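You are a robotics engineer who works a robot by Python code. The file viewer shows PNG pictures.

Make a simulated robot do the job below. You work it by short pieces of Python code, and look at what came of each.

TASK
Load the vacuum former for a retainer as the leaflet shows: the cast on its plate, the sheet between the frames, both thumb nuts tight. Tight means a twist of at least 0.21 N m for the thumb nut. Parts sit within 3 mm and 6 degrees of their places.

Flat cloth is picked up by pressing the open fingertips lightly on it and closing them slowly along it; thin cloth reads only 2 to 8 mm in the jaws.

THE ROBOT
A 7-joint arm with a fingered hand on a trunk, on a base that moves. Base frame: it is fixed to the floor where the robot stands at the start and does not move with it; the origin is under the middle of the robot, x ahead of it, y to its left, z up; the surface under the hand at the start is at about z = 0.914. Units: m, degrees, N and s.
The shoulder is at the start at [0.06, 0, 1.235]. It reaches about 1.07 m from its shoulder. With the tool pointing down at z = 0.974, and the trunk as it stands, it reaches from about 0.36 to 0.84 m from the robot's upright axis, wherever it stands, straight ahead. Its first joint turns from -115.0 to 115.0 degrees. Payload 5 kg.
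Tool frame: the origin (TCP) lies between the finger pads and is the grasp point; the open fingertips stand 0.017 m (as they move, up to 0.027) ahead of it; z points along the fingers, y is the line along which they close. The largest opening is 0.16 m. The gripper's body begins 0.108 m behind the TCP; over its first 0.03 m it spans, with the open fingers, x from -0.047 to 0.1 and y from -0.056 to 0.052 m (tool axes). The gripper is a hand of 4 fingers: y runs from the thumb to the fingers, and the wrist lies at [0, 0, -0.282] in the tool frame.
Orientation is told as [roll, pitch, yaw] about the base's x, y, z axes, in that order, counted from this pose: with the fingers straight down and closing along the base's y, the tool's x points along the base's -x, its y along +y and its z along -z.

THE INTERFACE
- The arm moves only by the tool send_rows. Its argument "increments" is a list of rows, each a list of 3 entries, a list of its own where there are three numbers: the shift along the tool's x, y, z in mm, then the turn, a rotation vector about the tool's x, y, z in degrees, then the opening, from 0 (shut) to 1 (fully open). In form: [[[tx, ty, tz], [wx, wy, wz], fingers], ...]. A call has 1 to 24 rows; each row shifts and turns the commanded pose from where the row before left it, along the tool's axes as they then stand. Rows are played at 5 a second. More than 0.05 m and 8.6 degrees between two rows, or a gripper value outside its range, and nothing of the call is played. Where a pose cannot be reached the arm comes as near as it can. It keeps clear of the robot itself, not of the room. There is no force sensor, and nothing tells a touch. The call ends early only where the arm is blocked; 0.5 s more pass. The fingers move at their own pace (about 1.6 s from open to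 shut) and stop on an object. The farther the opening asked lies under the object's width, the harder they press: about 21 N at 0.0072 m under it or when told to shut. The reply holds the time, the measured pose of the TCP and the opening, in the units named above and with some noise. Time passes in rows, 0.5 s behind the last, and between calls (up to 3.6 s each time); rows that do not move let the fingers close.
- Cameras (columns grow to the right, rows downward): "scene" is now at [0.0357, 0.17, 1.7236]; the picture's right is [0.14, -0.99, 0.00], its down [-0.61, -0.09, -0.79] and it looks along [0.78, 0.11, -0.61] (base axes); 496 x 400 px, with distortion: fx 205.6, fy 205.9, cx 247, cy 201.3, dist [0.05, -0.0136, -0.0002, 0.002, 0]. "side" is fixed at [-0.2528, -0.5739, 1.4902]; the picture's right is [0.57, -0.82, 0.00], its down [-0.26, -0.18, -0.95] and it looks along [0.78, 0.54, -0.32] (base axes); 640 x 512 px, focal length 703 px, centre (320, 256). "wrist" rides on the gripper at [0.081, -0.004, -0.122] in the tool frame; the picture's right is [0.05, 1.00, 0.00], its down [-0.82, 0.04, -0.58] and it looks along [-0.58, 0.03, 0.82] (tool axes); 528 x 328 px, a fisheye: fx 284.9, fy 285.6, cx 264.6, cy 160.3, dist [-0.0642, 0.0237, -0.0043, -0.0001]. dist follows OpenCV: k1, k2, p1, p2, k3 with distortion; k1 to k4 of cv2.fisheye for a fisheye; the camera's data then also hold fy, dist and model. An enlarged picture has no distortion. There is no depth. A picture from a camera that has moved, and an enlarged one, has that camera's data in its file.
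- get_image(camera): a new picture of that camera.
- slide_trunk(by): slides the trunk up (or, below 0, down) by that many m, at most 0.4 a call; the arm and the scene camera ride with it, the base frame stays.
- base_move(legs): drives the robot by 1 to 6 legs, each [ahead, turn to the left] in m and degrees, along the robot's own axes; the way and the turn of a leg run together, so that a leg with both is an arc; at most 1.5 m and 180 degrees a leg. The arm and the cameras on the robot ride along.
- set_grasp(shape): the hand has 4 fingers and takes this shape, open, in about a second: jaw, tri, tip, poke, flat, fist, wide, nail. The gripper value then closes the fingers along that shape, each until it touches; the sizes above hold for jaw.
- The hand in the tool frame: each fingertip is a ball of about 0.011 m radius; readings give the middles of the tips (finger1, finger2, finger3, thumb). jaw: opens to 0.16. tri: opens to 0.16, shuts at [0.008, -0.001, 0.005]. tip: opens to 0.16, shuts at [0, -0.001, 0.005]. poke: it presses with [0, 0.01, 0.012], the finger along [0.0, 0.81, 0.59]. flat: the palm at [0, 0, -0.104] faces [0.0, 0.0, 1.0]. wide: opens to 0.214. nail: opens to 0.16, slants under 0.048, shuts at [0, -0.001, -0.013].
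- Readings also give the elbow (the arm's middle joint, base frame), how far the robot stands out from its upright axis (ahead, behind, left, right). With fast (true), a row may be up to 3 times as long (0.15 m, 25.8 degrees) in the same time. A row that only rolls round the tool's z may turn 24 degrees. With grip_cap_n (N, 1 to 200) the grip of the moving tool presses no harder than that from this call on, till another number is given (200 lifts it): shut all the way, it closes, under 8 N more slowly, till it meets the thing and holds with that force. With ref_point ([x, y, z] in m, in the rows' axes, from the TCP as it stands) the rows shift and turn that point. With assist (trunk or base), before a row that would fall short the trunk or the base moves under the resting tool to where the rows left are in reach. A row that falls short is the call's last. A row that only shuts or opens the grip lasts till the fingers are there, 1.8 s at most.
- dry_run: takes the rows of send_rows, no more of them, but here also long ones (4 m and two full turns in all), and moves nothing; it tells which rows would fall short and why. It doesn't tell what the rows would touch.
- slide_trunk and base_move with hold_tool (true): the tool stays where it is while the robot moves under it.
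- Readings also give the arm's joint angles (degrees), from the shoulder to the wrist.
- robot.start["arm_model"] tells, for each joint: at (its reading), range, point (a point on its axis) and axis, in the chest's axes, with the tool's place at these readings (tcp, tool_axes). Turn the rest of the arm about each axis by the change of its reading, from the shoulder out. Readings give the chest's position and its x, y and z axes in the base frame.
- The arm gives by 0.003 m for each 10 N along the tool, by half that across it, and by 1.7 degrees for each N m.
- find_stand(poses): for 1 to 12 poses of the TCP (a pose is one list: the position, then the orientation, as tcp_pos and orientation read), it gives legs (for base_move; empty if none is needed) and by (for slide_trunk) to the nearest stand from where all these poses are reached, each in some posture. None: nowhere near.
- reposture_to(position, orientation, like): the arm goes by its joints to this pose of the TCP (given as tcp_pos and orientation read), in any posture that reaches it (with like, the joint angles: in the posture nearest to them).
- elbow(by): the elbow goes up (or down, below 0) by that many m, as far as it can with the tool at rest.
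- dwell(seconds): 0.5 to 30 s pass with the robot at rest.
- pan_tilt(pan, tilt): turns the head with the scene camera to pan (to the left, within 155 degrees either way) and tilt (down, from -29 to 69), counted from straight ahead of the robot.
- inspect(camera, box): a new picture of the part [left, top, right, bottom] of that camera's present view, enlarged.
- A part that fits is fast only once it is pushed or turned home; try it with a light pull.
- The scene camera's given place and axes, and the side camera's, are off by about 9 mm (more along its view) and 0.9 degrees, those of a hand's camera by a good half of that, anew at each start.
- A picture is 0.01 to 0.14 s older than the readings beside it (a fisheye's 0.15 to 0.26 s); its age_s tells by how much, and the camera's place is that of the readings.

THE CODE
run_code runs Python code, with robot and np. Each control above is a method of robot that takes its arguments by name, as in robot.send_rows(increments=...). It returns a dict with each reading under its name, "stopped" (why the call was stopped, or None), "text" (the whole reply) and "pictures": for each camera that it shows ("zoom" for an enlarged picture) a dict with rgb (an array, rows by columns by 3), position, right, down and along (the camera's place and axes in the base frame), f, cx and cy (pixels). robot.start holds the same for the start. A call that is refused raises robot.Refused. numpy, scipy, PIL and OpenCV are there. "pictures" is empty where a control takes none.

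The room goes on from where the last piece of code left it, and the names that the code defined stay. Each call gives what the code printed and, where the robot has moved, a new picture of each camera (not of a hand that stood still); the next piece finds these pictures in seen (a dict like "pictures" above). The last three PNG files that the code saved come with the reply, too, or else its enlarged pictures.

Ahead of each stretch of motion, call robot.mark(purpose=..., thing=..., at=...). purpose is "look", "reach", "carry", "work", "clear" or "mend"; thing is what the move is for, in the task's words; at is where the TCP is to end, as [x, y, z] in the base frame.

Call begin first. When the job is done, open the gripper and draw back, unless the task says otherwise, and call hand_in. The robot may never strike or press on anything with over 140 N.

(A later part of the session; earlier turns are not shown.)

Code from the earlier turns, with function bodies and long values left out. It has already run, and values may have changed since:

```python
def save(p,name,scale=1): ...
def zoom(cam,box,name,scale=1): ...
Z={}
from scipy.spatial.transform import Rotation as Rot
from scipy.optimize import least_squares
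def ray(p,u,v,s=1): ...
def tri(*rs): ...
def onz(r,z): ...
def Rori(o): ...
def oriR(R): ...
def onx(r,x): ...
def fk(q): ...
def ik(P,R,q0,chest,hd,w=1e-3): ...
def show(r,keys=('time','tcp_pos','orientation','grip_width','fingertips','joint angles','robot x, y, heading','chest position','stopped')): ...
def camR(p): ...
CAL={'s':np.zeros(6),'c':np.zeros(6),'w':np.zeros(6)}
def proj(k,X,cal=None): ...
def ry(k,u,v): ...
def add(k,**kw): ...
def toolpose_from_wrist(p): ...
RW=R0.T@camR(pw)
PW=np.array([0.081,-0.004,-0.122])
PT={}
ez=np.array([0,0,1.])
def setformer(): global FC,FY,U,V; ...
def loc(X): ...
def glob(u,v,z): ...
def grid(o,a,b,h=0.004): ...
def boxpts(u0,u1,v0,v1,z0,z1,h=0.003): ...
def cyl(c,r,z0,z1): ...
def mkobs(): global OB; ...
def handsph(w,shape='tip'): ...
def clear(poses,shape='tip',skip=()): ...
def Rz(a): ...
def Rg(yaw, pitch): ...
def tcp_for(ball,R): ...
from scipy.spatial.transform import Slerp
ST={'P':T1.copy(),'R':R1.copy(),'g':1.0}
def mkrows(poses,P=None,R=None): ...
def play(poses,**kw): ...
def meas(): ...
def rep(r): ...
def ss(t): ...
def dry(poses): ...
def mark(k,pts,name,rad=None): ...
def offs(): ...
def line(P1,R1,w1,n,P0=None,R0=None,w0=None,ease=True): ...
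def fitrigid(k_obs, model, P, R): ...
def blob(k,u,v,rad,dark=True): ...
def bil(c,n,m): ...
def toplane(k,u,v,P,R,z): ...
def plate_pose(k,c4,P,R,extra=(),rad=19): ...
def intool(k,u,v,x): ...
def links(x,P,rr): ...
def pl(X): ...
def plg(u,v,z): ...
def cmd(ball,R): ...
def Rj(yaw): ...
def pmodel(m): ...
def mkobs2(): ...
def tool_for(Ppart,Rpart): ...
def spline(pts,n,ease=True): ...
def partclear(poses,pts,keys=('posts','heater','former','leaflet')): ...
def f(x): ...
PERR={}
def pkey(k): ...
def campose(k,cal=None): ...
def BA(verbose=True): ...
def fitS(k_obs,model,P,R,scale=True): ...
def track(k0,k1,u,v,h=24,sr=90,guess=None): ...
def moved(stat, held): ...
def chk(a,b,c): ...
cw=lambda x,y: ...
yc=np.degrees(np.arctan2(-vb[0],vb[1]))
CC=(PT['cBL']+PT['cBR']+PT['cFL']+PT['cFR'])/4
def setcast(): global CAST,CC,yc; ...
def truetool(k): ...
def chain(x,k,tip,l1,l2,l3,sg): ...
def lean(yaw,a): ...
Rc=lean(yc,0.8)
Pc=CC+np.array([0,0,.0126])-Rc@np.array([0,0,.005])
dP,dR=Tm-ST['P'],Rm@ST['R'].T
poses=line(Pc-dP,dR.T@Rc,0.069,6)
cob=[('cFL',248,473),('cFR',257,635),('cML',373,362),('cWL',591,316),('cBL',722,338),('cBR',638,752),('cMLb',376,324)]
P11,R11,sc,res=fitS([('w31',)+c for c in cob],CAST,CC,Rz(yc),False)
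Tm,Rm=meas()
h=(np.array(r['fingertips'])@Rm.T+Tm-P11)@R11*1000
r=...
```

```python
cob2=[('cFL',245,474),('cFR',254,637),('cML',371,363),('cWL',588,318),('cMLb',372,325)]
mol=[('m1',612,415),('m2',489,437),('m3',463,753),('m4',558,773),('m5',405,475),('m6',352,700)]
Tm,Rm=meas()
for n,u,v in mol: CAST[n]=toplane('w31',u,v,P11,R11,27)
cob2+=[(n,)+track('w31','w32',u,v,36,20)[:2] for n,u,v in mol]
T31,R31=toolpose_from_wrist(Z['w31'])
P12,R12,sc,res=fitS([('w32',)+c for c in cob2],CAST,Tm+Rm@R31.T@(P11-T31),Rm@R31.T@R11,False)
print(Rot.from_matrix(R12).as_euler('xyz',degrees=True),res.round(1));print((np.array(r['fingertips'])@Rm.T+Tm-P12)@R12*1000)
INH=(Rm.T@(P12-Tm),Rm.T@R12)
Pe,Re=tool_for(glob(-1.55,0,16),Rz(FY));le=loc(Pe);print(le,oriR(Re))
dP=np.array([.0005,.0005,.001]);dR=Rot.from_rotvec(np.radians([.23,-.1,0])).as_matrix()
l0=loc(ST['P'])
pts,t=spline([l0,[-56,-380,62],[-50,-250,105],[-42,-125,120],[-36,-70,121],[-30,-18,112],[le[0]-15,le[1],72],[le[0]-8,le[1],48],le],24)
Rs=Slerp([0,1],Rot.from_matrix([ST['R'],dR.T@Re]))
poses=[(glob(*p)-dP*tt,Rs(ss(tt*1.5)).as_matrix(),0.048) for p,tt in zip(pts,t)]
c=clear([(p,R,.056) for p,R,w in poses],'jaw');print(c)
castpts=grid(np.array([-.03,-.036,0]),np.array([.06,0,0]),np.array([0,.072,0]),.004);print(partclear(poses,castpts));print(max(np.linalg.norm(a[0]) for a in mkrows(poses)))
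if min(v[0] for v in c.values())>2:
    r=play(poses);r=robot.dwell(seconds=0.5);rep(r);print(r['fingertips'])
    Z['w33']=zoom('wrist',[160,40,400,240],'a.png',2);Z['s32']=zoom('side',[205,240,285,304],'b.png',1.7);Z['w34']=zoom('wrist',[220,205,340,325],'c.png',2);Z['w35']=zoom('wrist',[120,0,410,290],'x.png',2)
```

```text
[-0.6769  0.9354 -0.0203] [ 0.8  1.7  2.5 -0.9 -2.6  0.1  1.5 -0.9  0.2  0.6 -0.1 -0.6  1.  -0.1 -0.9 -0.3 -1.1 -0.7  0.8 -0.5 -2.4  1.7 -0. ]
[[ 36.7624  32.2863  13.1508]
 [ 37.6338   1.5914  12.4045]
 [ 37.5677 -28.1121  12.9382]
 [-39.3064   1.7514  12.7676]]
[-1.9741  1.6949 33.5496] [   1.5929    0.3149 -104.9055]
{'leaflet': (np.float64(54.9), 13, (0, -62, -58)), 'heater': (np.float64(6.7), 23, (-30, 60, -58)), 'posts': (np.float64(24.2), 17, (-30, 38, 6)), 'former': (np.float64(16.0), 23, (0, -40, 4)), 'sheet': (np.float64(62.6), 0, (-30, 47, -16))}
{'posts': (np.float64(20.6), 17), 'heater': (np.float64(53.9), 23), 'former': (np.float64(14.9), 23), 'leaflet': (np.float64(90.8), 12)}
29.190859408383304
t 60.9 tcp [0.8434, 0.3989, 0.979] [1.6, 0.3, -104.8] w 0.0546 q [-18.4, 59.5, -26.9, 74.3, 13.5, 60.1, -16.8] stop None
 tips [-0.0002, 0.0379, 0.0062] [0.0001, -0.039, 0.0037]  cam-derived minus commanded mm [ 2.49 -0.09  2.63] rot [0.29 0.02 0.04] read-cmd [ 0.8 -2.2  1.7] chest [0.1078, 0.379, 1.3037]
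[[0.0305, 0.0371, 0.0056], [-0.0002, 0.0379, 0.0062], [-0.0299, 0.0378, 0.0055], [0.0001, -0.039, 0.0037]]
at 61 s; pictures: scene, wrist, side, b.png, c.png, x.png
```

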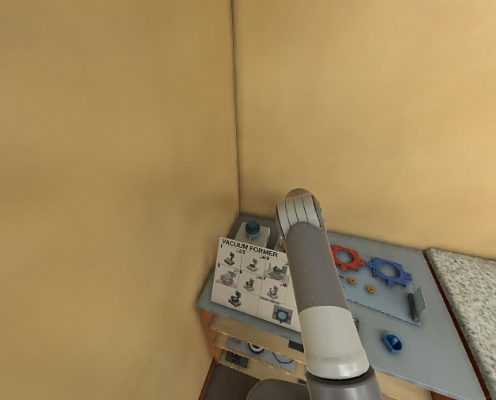

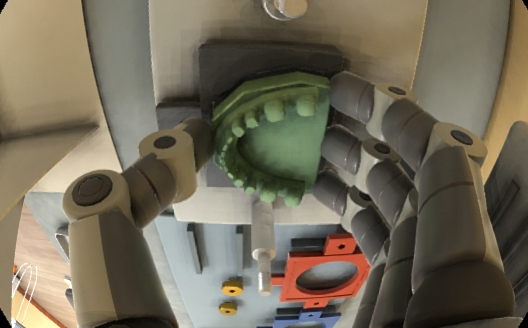

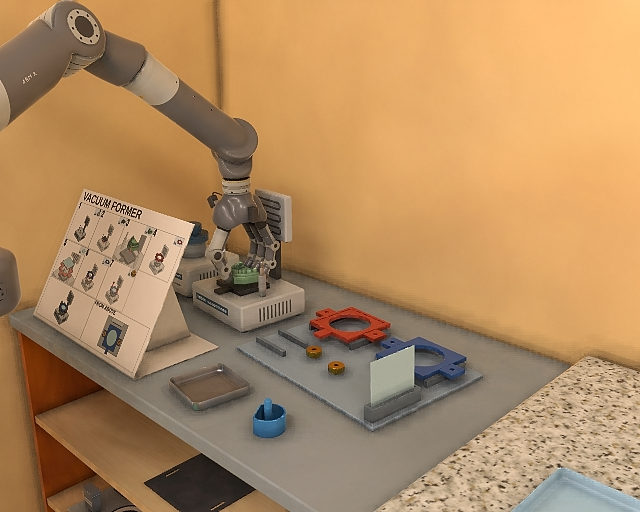

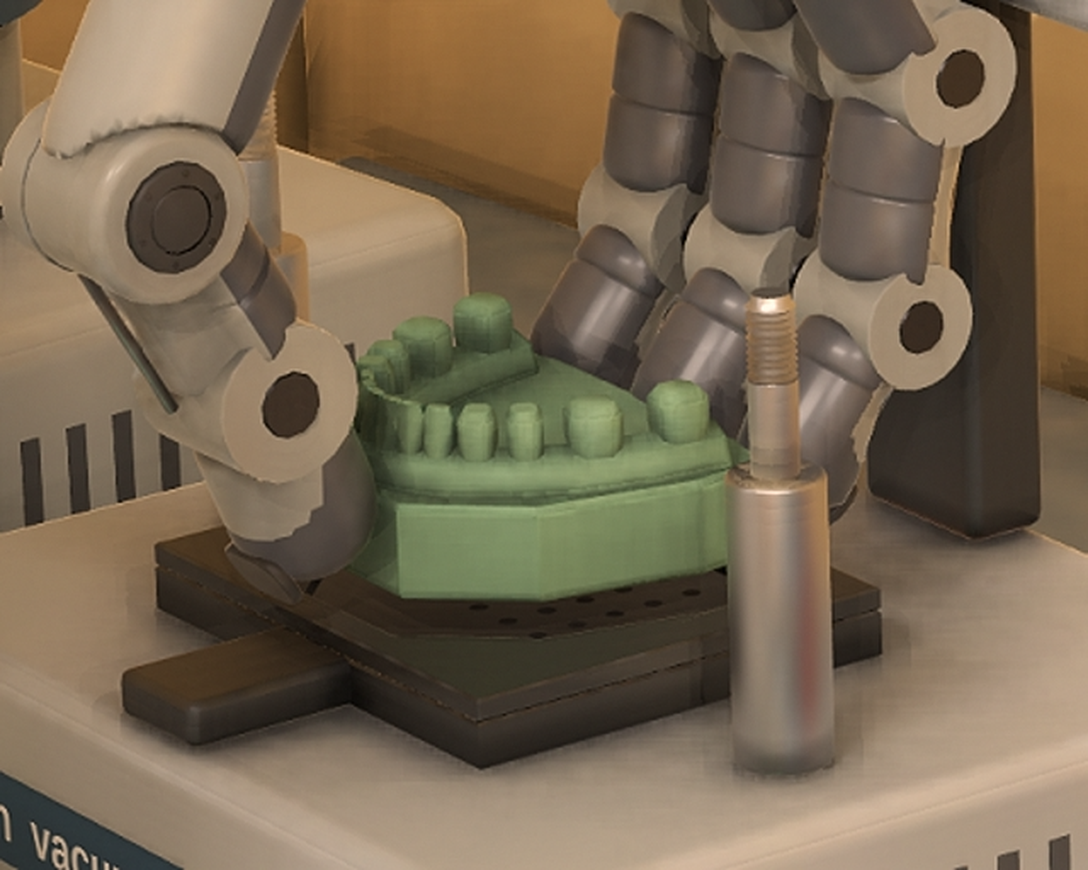

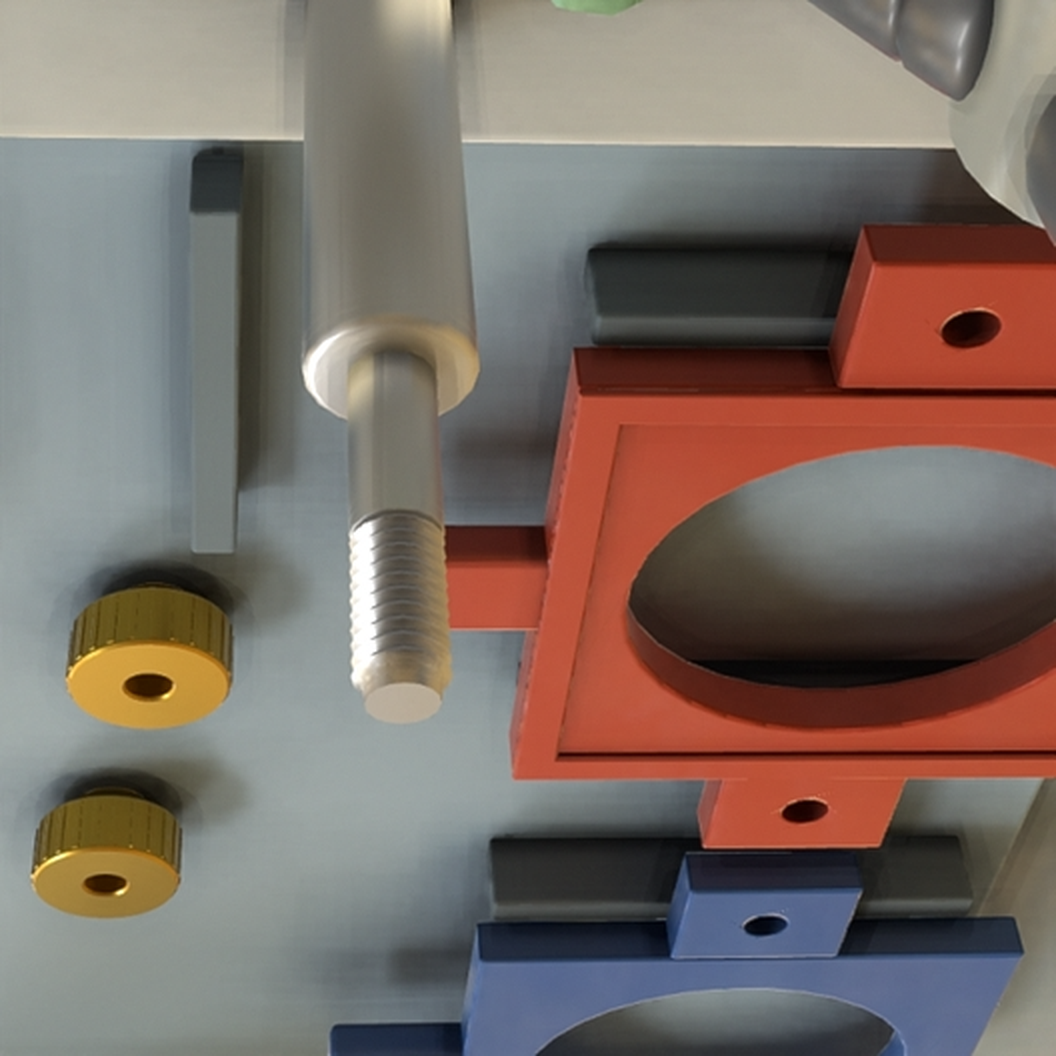

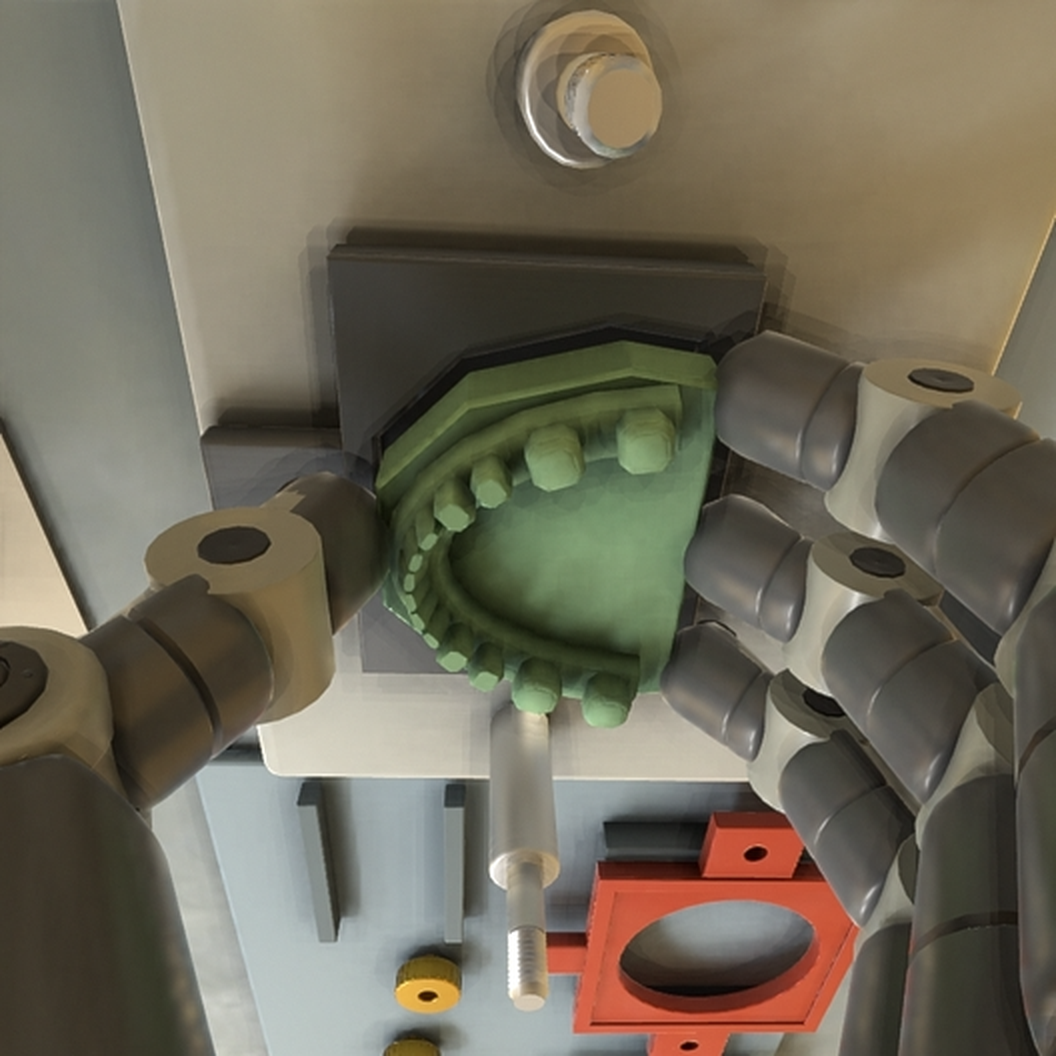

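```python
def locate(obs):
    # obs: (picture, static point name, u, v); sets this pose's small correction
    key=pkey(obs[0][0])
    def f(x):
        PERR[key]=x
        return np.r_[np.concatenate([(proj(k,PT[n] if isinstance(n,str) else n)-[u,v])/max(1,Z[k]['f']/1000) for k,n,u,v in obs]),x/np.array([.002]*3+[.005]*3)]
    s=least_squares(f,np.zeros(6),x_scale=.001);PERR[key]=s.x;print('locate',(s.x*1000).round(1),s.fun[:-6].round(1))
locate([('w35','postL',623,103),('w35','shL',586,90),('w34','postR',402,703),('w34','shR',392,372),('w34','nut1',149,686),('w34','nut2',104,884),('w34','redHL',971,327),('w34','redHR',805,810),('w34','bluHL',765,925)])
cob3=[('w33',n)+track('w32','w33',u,v,30,16)[:2] for n,u,v in cob2]
print([np.round(np.array(a[2:])-b[1:],1).tolist() for a,b in zip(cob3,cob2)])
Tm,Rm=truetool('w33')
CAST['cMRb']=CAST['cMR']*[1,1,0]
sob3=[('s32','cFR',398,509),('s32','cFRb',401,597),('s32','cMR',540,515),('s32','cMRb',543,600)]
for ob in (cob3[2:],cob3[2:]+sob3):
    P13,R13,sc,res=fitS(ob,CAST,Tm+Rm@INH[0],Rm@INH[1],False);print(loc(P13),Rot.from_matrix(Rz(FY).T@R13).as_euler('xyz',degrees=True),res.round(1))
print(loc(Tm+Rm@INH[0]))
```

```text
locate [-1.3 -0.2  1.3 -0.1 -0.5 -2.1] [-2.2  1.1  2.8 -2.3  1.  -1.6 -0.8  2.  -0.7  0.7  1.5 -0.2 -0.8  0.8 -0.1  0.3 -0.3 -0.8]
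[[11.5, 13.7], [0.3, -0.3], [18.6, -0.1], [-3.0, -0.4], [-31.8, -106.4], [9.5, 11.7], [10.5, 12.2], [-0.4, 0.9], [-5.1, -2.1], [1.5, 1.8], [-0.0, 0.4]]
[-2.4863 10.6594 26.6211] [11.4692  1.4767 -0.401 ] [-33.6 -18.6  28.4 -21.1  18.9  61.3  14.   -0.8  -3.9  -1.   -6.5 -12.8   1.9 -13.6  -7.3   8.6 -14.8  -3.   -0. ]
[ 0.9014  6.5321 20.7915] [ 9.091  -4.2866  1.3281] [-24.3 -11.9  19.5 -11.4  37.9  76.6  -3.3  -1.1 -13.1  -3.6   4.7 -17.2  11.6 -13.4  -8.1   3.4  -0.5 -12.5  -7.    0.3  -8.   -9.7  -8.2   5.5
 -10.8  -4.3   0. ]
[-0.8691 -0.723  16.4741]
at 61 s; pictures: none, as the robot has not moved
```

```python
P13,R13=Tm+Rm@INH[0],Rm@INH[1];print(Rot.from_matrix(Rz(FY).T@R13).as_euler('xyz',degrees=True))
print([(proj('s32',P13+R13@CAST[n]/1000)-[u,v]).round(1) for k,n,u,v in sob3])
mark('w33',[P13+R13@CAST[n]/1000 for n in CAST]+[glob(a,s*b,12) for a,b in[(30.2,36.1),(12,38.1),(-16,30.8),(-33.3,14),(39,46.7),(-39,46.7)] for s in(1,-1)],'a.png')
```

```text
[0.0184 0.2194 0.1193]
[array([2.4, 8.4]), array([3.6, 4.6]), array([0.7, 7.8]), array([0.6, 4.7])]
at 61 s; pictures: a.png
```

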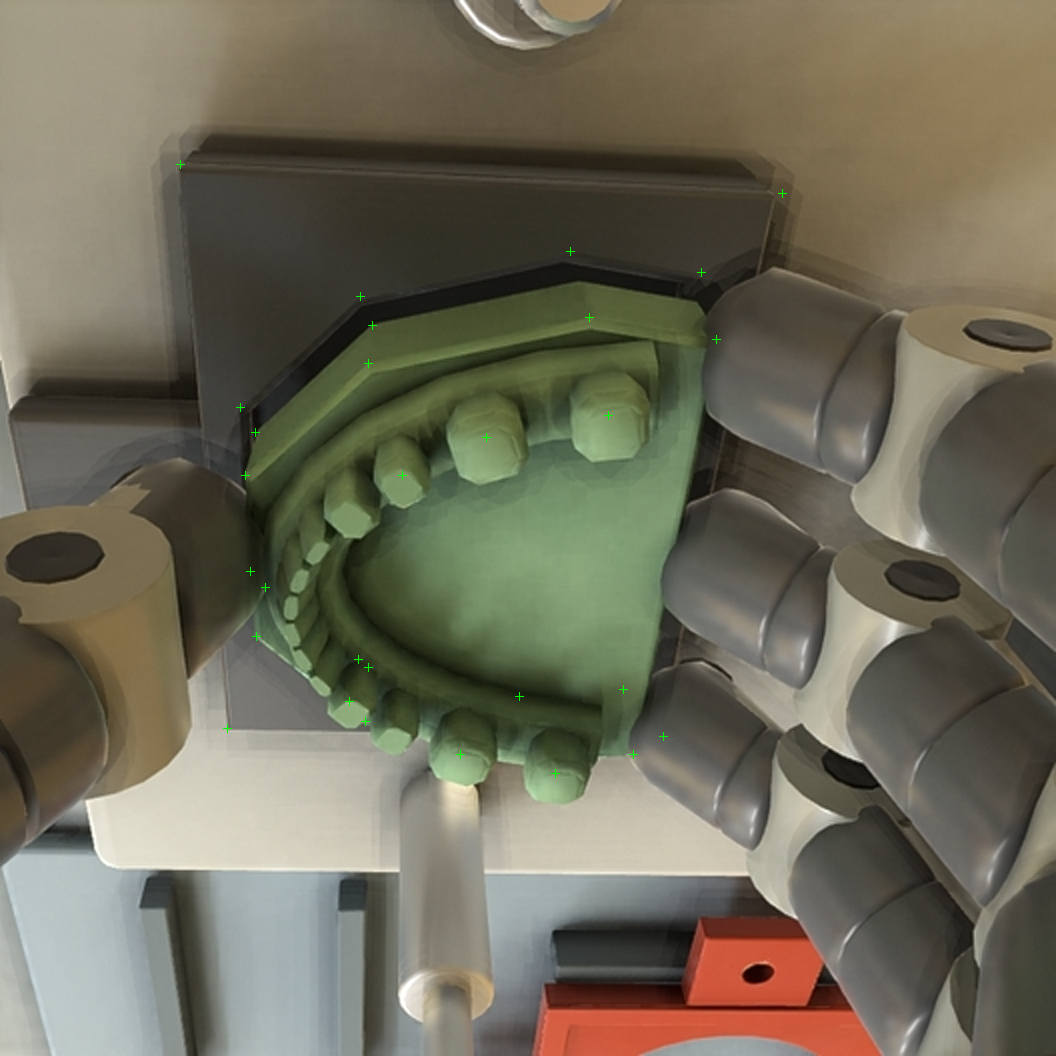

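```python
Pa=ST['P']-0.0009*U+0.0005*V
r=play([(Pa-0.002*ez,ST['R'],.048),(Pa-0.0045*ez,ST['R'],.048),(Pa-0.0062*ez,ST['R'],.048),(Pa-0.0069*ez,ST['R'],.048)]);rep(r)
Z['w36']=zoom('wrist',[160,40,400,240],'a.png',2);Z['s33']=zoom('side',[205,240,285,304],'b.png',1.7)
```

```text
t 61.8 tcp [0.844, 0.4002, 0.9719] [1.6, 0.4, -104.8] w 0.0546 q [-18.3, 60.1, -26.6, 74.3, 13.9, 59.2, -16.5] stop None
 tips [-0.0002, 0.0379, 0.0062] [0.0001, -0.039, 0.0037]  cam-derived minus commanded mm [ 3.08 -0.77  3.43] rot [ 0.28 -0.08  0.15] read-cmd [ 2.1 -1.6  1.5] chest [0.1076, 0.379, 1.3038]
at 62 s; pictures: scene, wrist, side, a.png, b.png
```

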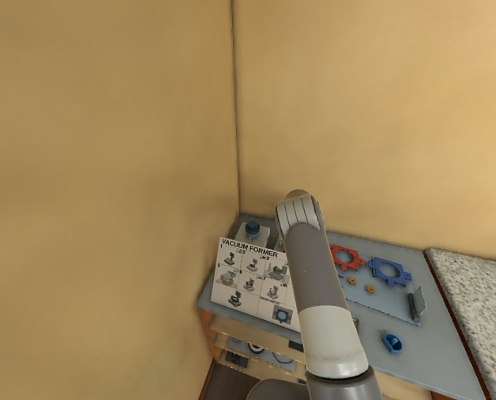

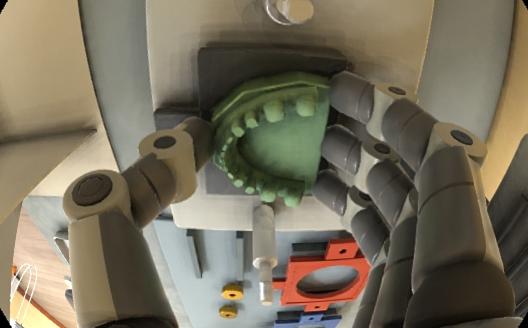

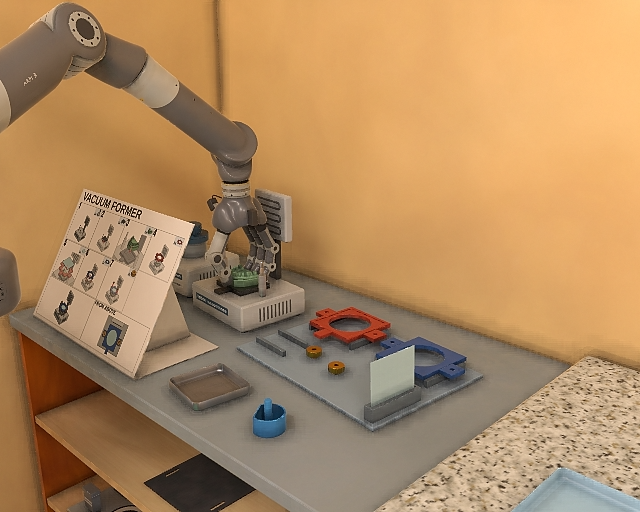

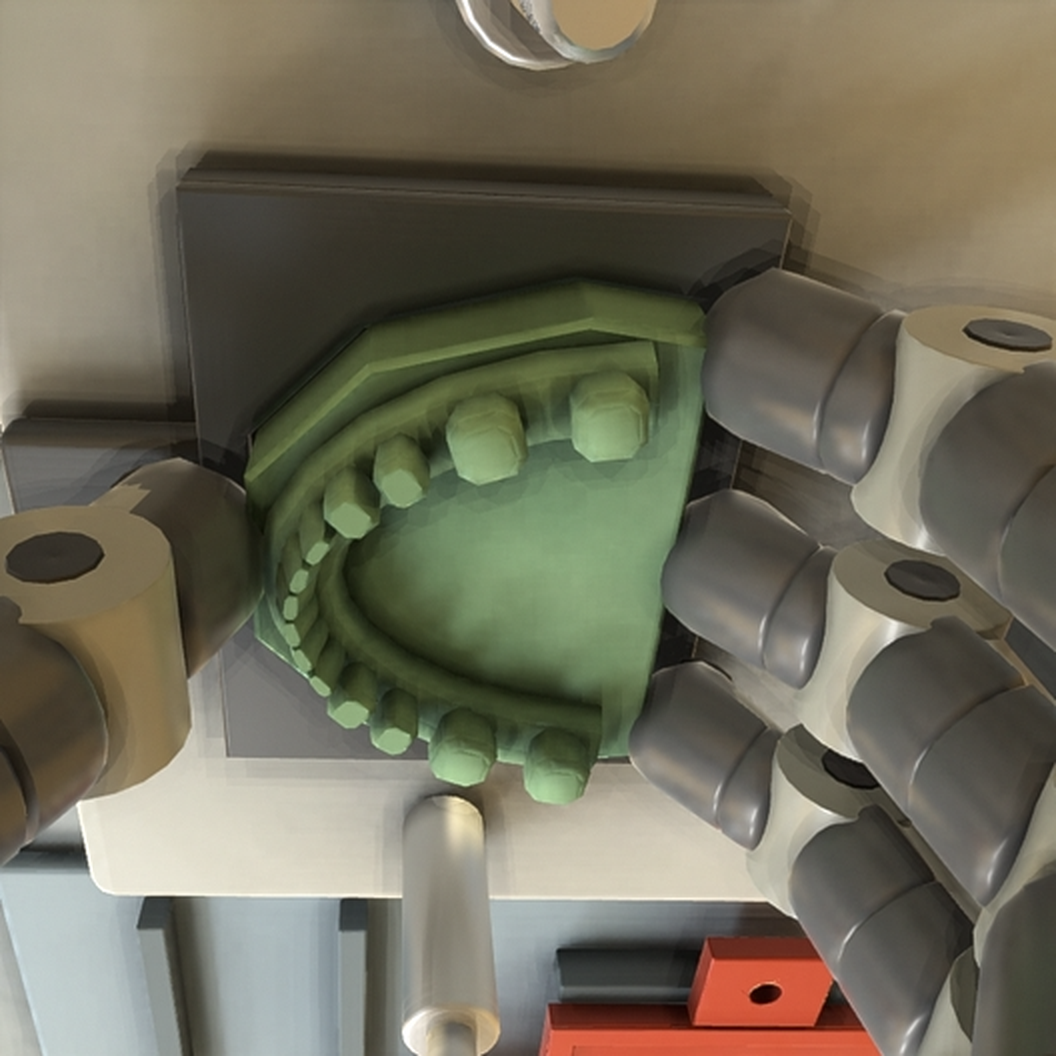

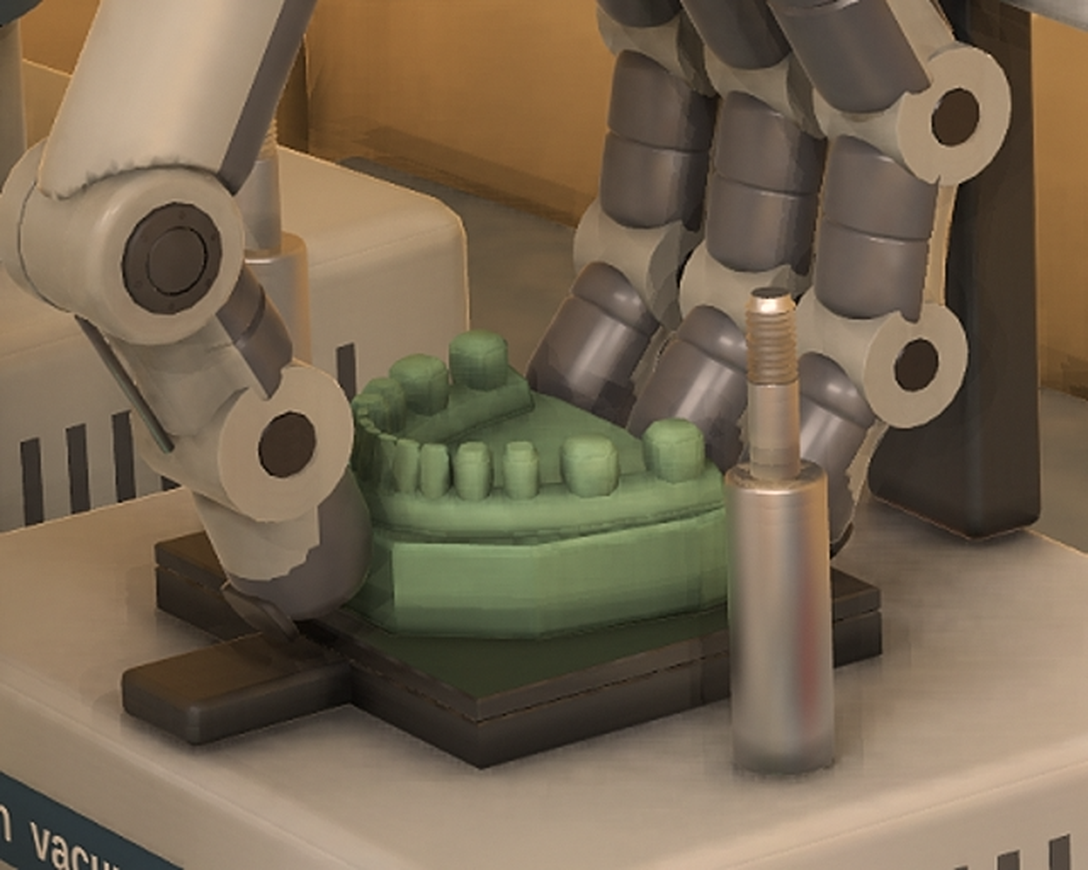

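```python
def frame(pre):
    c=(PT[pre+'HL']+PT[pre+'HR'])/2;vb=PT[pre+'HL']-PT[pre+'HR'];y=np.degrees(np.arctan2(-vb[0],vb[1]));return c,y
RC,yr=frame('red');BC,yb=frame('blu');print(RC,yr,BC,yb)
def inf(k,u,v,C,y,z): return toplane(k,u,v,C,Rz(y),z).round(1)
for n in('redNL','redNR','redFL','redFR'): print(n,(Rz(yr).T@(PT[n]-RC)*1000).round(1))
for n in('bluNL','bluNR','bluFL','bluFR'): print(n,(Rz(yb).T@(PT[n]-BC)*1000).round(1))
print('red hole',[np.hypot(*inf('w1',*p,RC,yr,-.5)[:2]).round(1) for p in[(270,765),(577,760),(430,654),(420,889)]],[np.hypot(*inf('w34',*p,RC,yr,-.5)[:2]).round(1) for p in[(627,615),(940,446),(850,727)]])
print('blue hole',[np.hypot(*inf('w2',*p,BC,yb,0)[:2]).round(1) for p in[(389,790),(662,835),(520,711),(540,926)]])
print('red recess',[inf('w1',*p,RC,yr,.7) for p in[(298,598),(659,687),(533,941),(202,868)]])
print('red handle',[inf('w1',*p,RC,yr,0) for p in[(489,518),(563,535)]],'blue',[inf('w2',*p,BC,yb,0) for p in[(533,590),(603,602)]])
print('ear',[inf('w7',*p,RC,yr,0) for p in[(289,40),(410,50),(378,232),(261,222)]])
Z['s34']=zoom('side',[305,300,395,350],'a.png',1.7)
Z['s35']=zoom('side',[318,318,358,350],'b.png',1.7)
```

```text
[0.8737 0.1378 0.9123] -15.08355571668587 [ 0.8225 -0.0512  0.9123] -15.055991519183053
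redNL [-58.6  58.6   1.1]
redNR [-58.3 -59.2   1. ]
redFL [58.8 58.3  1. ]
redFR [ 58.4 -59.    1. ]
bluNL [-58.8  59.2  -0.8]
bluNR [-58.8 -58.2  -0.2]
bluFL [58.2 58.4 -0.2]
bluFR [ 58.1 -59.   -0.2]
red hole [np.float64(43.9), np.float64(43.6), np.float64(43.7), np.float64(43.5)] [np.float64(43.6), np.float64(43.3), np.float64(43.9)]
blue hole [np.float64(44.4), np.float64(44.1), np.float64(44.5), np.float64(43.3)]
red recess [array([-50.5, -51.6,   0.7]), array([-50.5,  51.6,   0.7]), array([51.2, 51. ,  0.7]), array([ 51.3, -51.7,   0.7])]
red handle [array([-89.1, -11. ,   0. ]), array([-89.7,   9.2,   0. ])] blue [array([-88.3,  -9.3,   0. ]), array([-90.3,  11.4,   0. ])]
ear [array([ 17.2, -59.9,   0. ]), array([ 17.3, -88.3,   0. ]), array([-18.7, -88.5,   0. ]), array([-18.4, -59.8,   0. ])]
at 62 s; pictures: a.png, b.png
```

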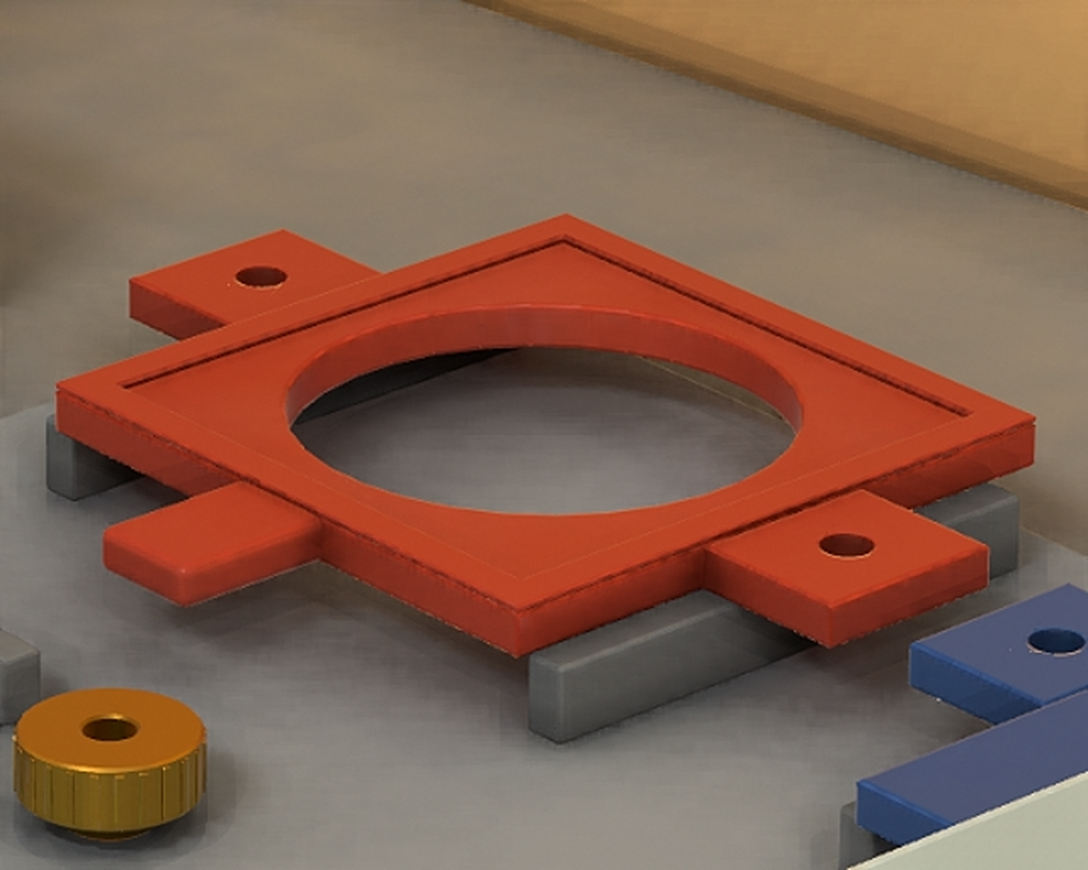

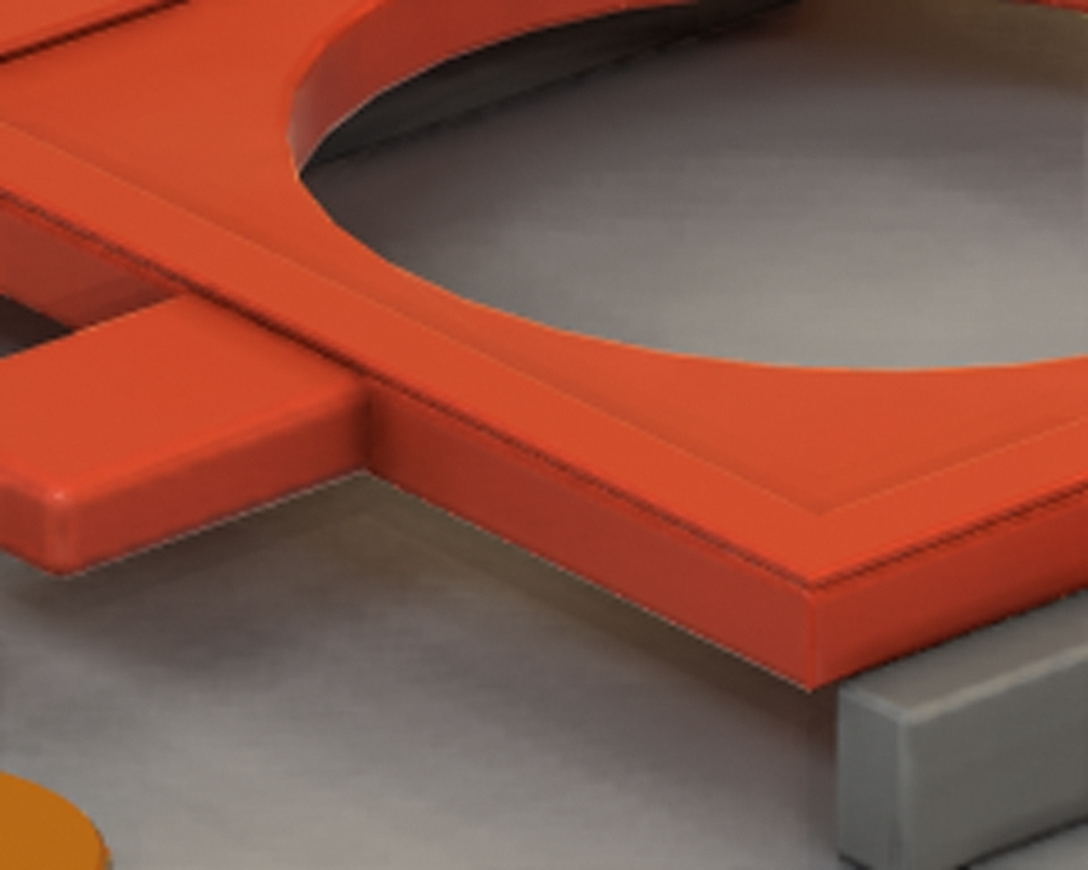

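```python
AX=17.5
def framegrasp(C,y,dz):
    R=lean(y+AX,1.5);P=C+Rz(y+AX)@np.array([-.043,0,dz])-R@np.array([0,0,.005]);return P,R
Pg,Rgr=framegrasp(RC,yr,-0.0032)
Ppre=Pg+0.032*ez
l0=loc(ST['P']);lc=loc(Ppre);print(l0,lc)
A=[(ST['P']-0.0007*ez,ST['R'],0.056),(ST['P']-0.0007*ez,ST['R'],0.069)]
pts,t=spline([l0+[-18,0,32],[-32,-12,90],[-40,-50,112],[-36,-120,110],[lc[0]-15,lc[1]+70,70],[lc[0]-2,lc[1]+10,lc[2]+22],lc],13,ease=False)
pts=np.vstack([l0+[-3,0,8],l0+[-9,0,18],l0+[-18,0,32],pts[:-1],(pts[-2]+2*pts[-1])/3,pts[-1]])
Rs=Slerp([0,1],Rot.from_matrix([ST['R'],Rgr]));n=len(pts)
B=[(glob(*p),Rs(ss((i-5)/(n-8))).as_matrix(),0.069+(0.055-0.069)*ss((i-5)/(n-8))) for i,p in enumerate(pts)]
c=clear(A+B,'jaw');print(c,max(np.linalg.norm(a[0]) for a in mkrows(A+B)))
if min(v[0] for v in c.values())>2:
    robot.mark(purpose='clear',thing='cast',at=B[2][0].round(4).tolist())
    r=play(A);show(r,('time','grip_width'))
    robot.mark(purpose='reach',thing='red frame',at=Pg.round(4).tolist())
    r=play(B);r=robot.dwell(seconds=0.5);rep(r);print(r['fingertips'])
    Z['s36']=zoom('side',[212,255,272,303],'a.png',1.7);Z['w37']=zoom('wrist',[150,0,460,290],'b.png',2)
```

```text
[-3.2276  1.5824 25.6496] [  54.7001 -258.1047    1.3677]
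{'leaflet': (np.float64(56.4), 9, (0, -64, -60)), 'heater': (np.float64(7.0), 1, (-30, 63, -59)), 'posts': (np.float64(15.2), 6, (-30, 45, 6)), 'former': (np.float64(8.2), 1, (0, -46, 4)), 'sheet': (np.float64(215.1), 18, (-26, -34, -125))} 32.66611446131909
time 63.0
grip_width 0.069
t 67.4 tcp [0.8309, 0.135, 0.9463] [1.5, 0.0, -87.7] w 0.0555 q [8.9, 65.6, -20.8, 64.3, 8.0, 61.7, -52.2] stop None
 tips [-0.0002, 0.0385, 0.0065] [0.0003, -0.0401, 0.004]  cam-derived minus commanded mm [1.22 0.06 2.82] rot [-0.01  0.01 -0.07] read-cmd [ 0.3 -1.   0.2] chest [0.1078, 0.3789, 1.3035]
[[0.0296, 0.0379, 0.0061], [-0.0002, 0.0385, 0.0065], [-0.0302, 0.0383, 0.0062], [0.0003, -0.0401, 0.004]]
at 67 s; pictures: scene, wrist, side, a.png, b.png
```

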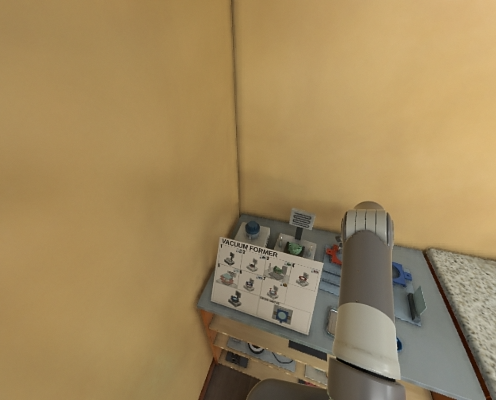

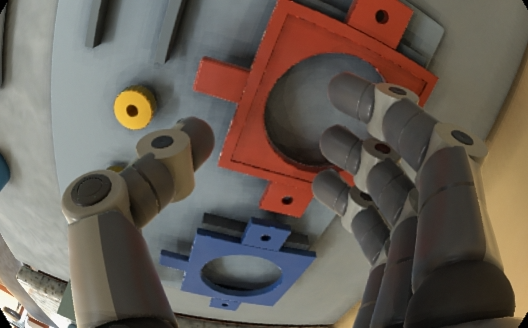

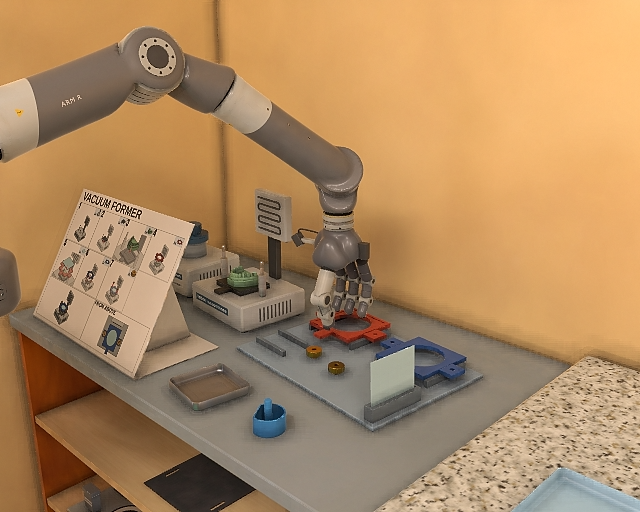

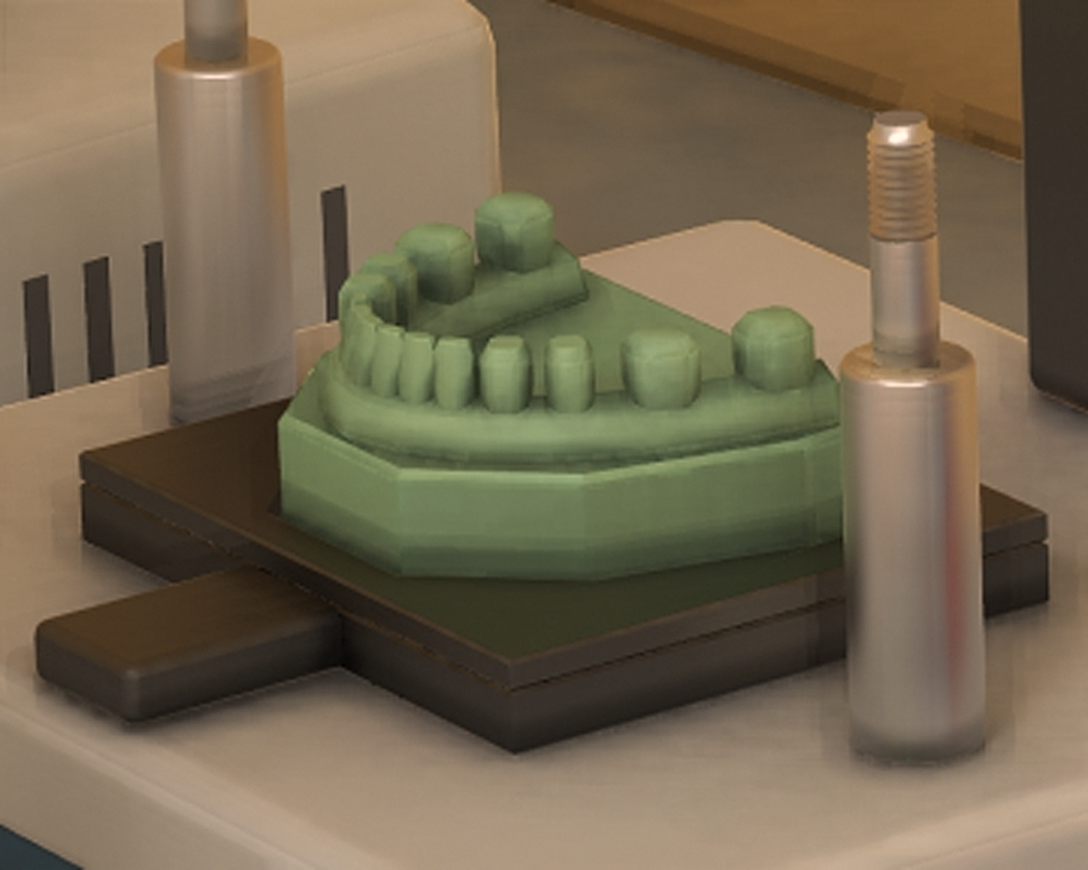

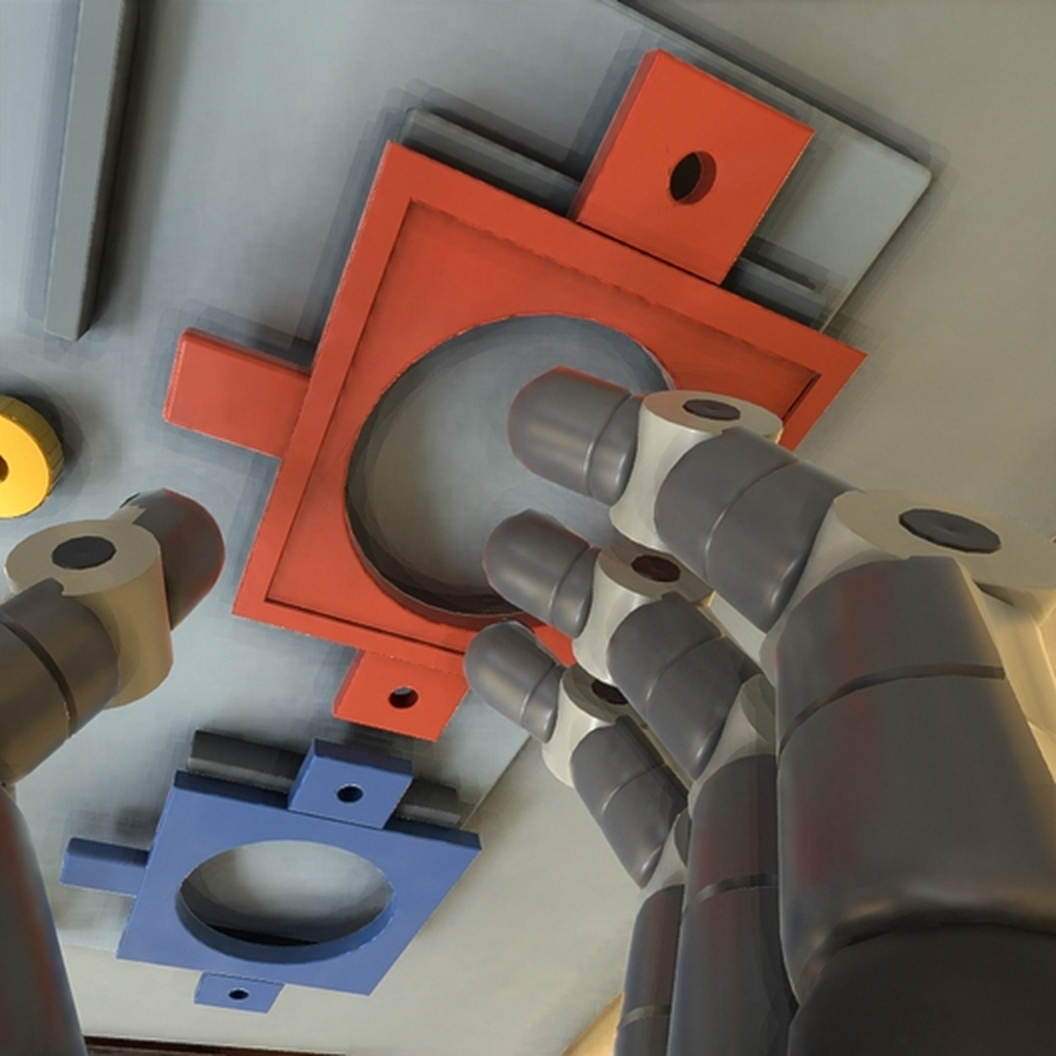

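```python
print('cast',[(proj('s36',glob(-1.9,0,8.3)+Rz(FY)@CAST[n]/1000)-uv).round(1) for n,uv in[('cFL',(279,421)),('cFR',(397,473)),('cMR',(582,476))]])
add('w37',redHL=(692,178),redHR=(403,696),redNL=(387,141),redFL=(867,354),redNR=(233,613),bluHL=(350,793),bluHR=(238,994),bluNR=(117,958),bluFR=(370,995),bluFL=(482,850))
add('w35',postL=(623,103),shL=(586,90));add('w34',postR=(402,703),shR=(392,372),nut1=(149,686),nut2=(104,884),redHL=(971,327),redHR=(805,810),bluHL=(765,925),redNL=(579,392),redNR=(512,778))
add('s34',redHL=(260,276),redHR=(847,544),redNL=(57,383),redFL=(566,213),redFR=(1035,417),redNR=(520,608))
BA();setformer();mkobs2();RC,yr=frame('red');BC,yb=frame('blu');print(RC,yr,BC,yb,FC,FY)
RED={n:Rz(yr).T@(PT['red'+n]-RC)*1000 for n in('HL','HR','NL','NR','FL','FR')};print(RED)
Tm,Rm=truetool('w37');dP,dR=Tm-ST['P'],Rm@ST['R'].T;print(dP)
Pg,Rgr=framegrasp(RC,yr,-0.0032)
print(((np.array(r['fingertips'])@Rgr.T+Pg-RC)@Rz(yr)*1000).round(1))
```

```text
cast [array([0.5, 7.2]), array([ 1.2, 10.7]), array([ 3. , 14.6])]
s [ 3.3143 -4.6352  0.8978] [ 0.301  -0.3939  0.0683]
c [  6.4005  -3.1893 -13.7195] [-0.46   -0.4852 -0.0589]
w [-2.6693  3.569   1.4703] [0.225  0.1138 0.3637]
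rms 1.9761806766042618 [('plNL', 'c2', array([ 1. , -3.8])), ('baseR', 's1', array([1.3, 4.5])), ('bluNL', 'w17', array([3.6, 1.3]))]
pose errs [[0.0, -0.1, 0.1, 0.3, -0.1, 0.1], [-0.0, -0.0, -0.1, -0.3, -0.1, 0.0], [0.0, 0.0, -0.0, -0.2, -0.0, -0.1], [0.1, 0.2, -0.0, -0.4, 1.1, 0.3], [0.0, -0.3, -0.6, -0.8, -1.3, 2.2], [-0.1, 0.1, 0.0, -0.6, 0.9, 0.9], [-0.0, 0.5, 0.1, -0.5, -1.7, 7.6], [-0.6, 2.3, -1.6, 0.8, 7.0, -5.8], [-0.0, -0.5, 0.4, 2.3, -2.1, 1.0], [1.4, -0.3, 0.4, 1.1, 0.3, -1.1], [0.4, -0.4, -0.2, -0.9, -0.5, -1.1], [-0.8, -0.0, 0.9, -0.2, 0.0, -1.6]]
[0.8741 0.1376 0.912 ] -15.160385614735027 [ 0.8227 -0.0515  0.9119] -15.139992878451768 [0.8451 0.3994 0.9442] -15.062017890589253
{'HL': array([-0.    , 73.9599, -0.0019]), 'HR': array([ -0.    , -73.9599,   0.0019]), 'NL': array([-58.8018,  58.6756,   1.1083]), 'NR': array([-58.5728, -59.2057,   1.0031]), 'FL': array([58.7749, 58.5562,  1.0782]), 'FR': array([ 58.5839, -58.9683,   1.0231])}
[0.0009 0.0005 0.0021]
[[-13.7  26.7  -3.3]
 [ -4.2  -1.5  -3.7]
 [  4.6 -30.2  -3.4]
 [-79.4 -24.7  -3.3]]
at 67 s; pictures: none, as the robot has not moved
```

```python
Z['s37']=zoom('side',[205,240,285,304],'a.png',1.7)
for u,v in [(478,345),(675,435),(590,450),(435,455),(420,365),(395,548)]:
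    print((u,v),np.round(np.array(track('s32','s37',u+4,v-38,22,30,(u,v+10)))-[u+4,v-38,0],2))
```

```text
(478, 345) [ 1.72 54.52  0.95]
(675, 435) [32.7  20.82  0.23]
(590, 450) [-3.14 51.79  0.87]
(435, 455) [-2.55 52.58  0.95]
(420, 365) [-0.48 54.61  0.86]
(395, 548) [-7.88 51.11  0.47]
at 67 s; pictures: a.png
```

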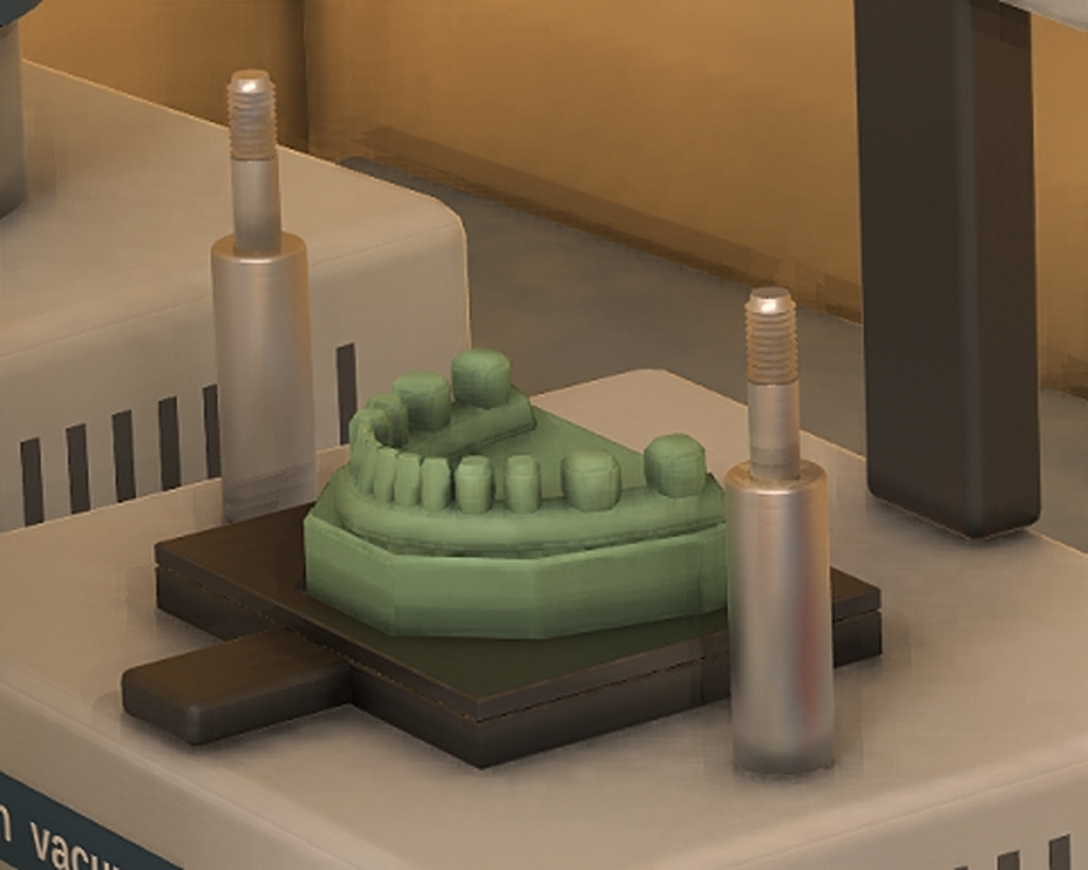

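```python
poses=line(Pg-dP,dR.T@Rgr,0.055,6)
r=play(poses);r=robot.dwell(seconds=0.5);rep(r);print(r['fingertips'])
Z['w38']=zoom('wrist',[150,0,460,290],'a.png',2);Z['s38']=zoom('side',[305,290,395,350],'b.png',1.7)
```

```text
t 69.5 tcp [0.8293, 0.1341, 0.9111] [1.5, 0.0, -87.7] w 0.0555 q [8.9, 69.4, -21.1, 62.7, 10.6, 59.4, -52.3] stop None
 tips [-0.0002, 0.0385, 0.0065] [0.0003, -0.0401, 0.004]  cam-derived minus commanded mm [ 0.15 -0.83  1.45] rot [ 0.1   0.19 -0.12] read-cmd [-0.8 -1.3 -0.6] chest [0.1089, 0.3786, 1.3051]
[[0.0296, 0.0379, 0.0061], [-0.0002, 0.0385, 0.0065], [-0.0302, 0.0383, 0.0062], [0.0003, -0.0401, 0.004]]
at 69 s; pictures: scene, wrist, side, a.png, b.png
```

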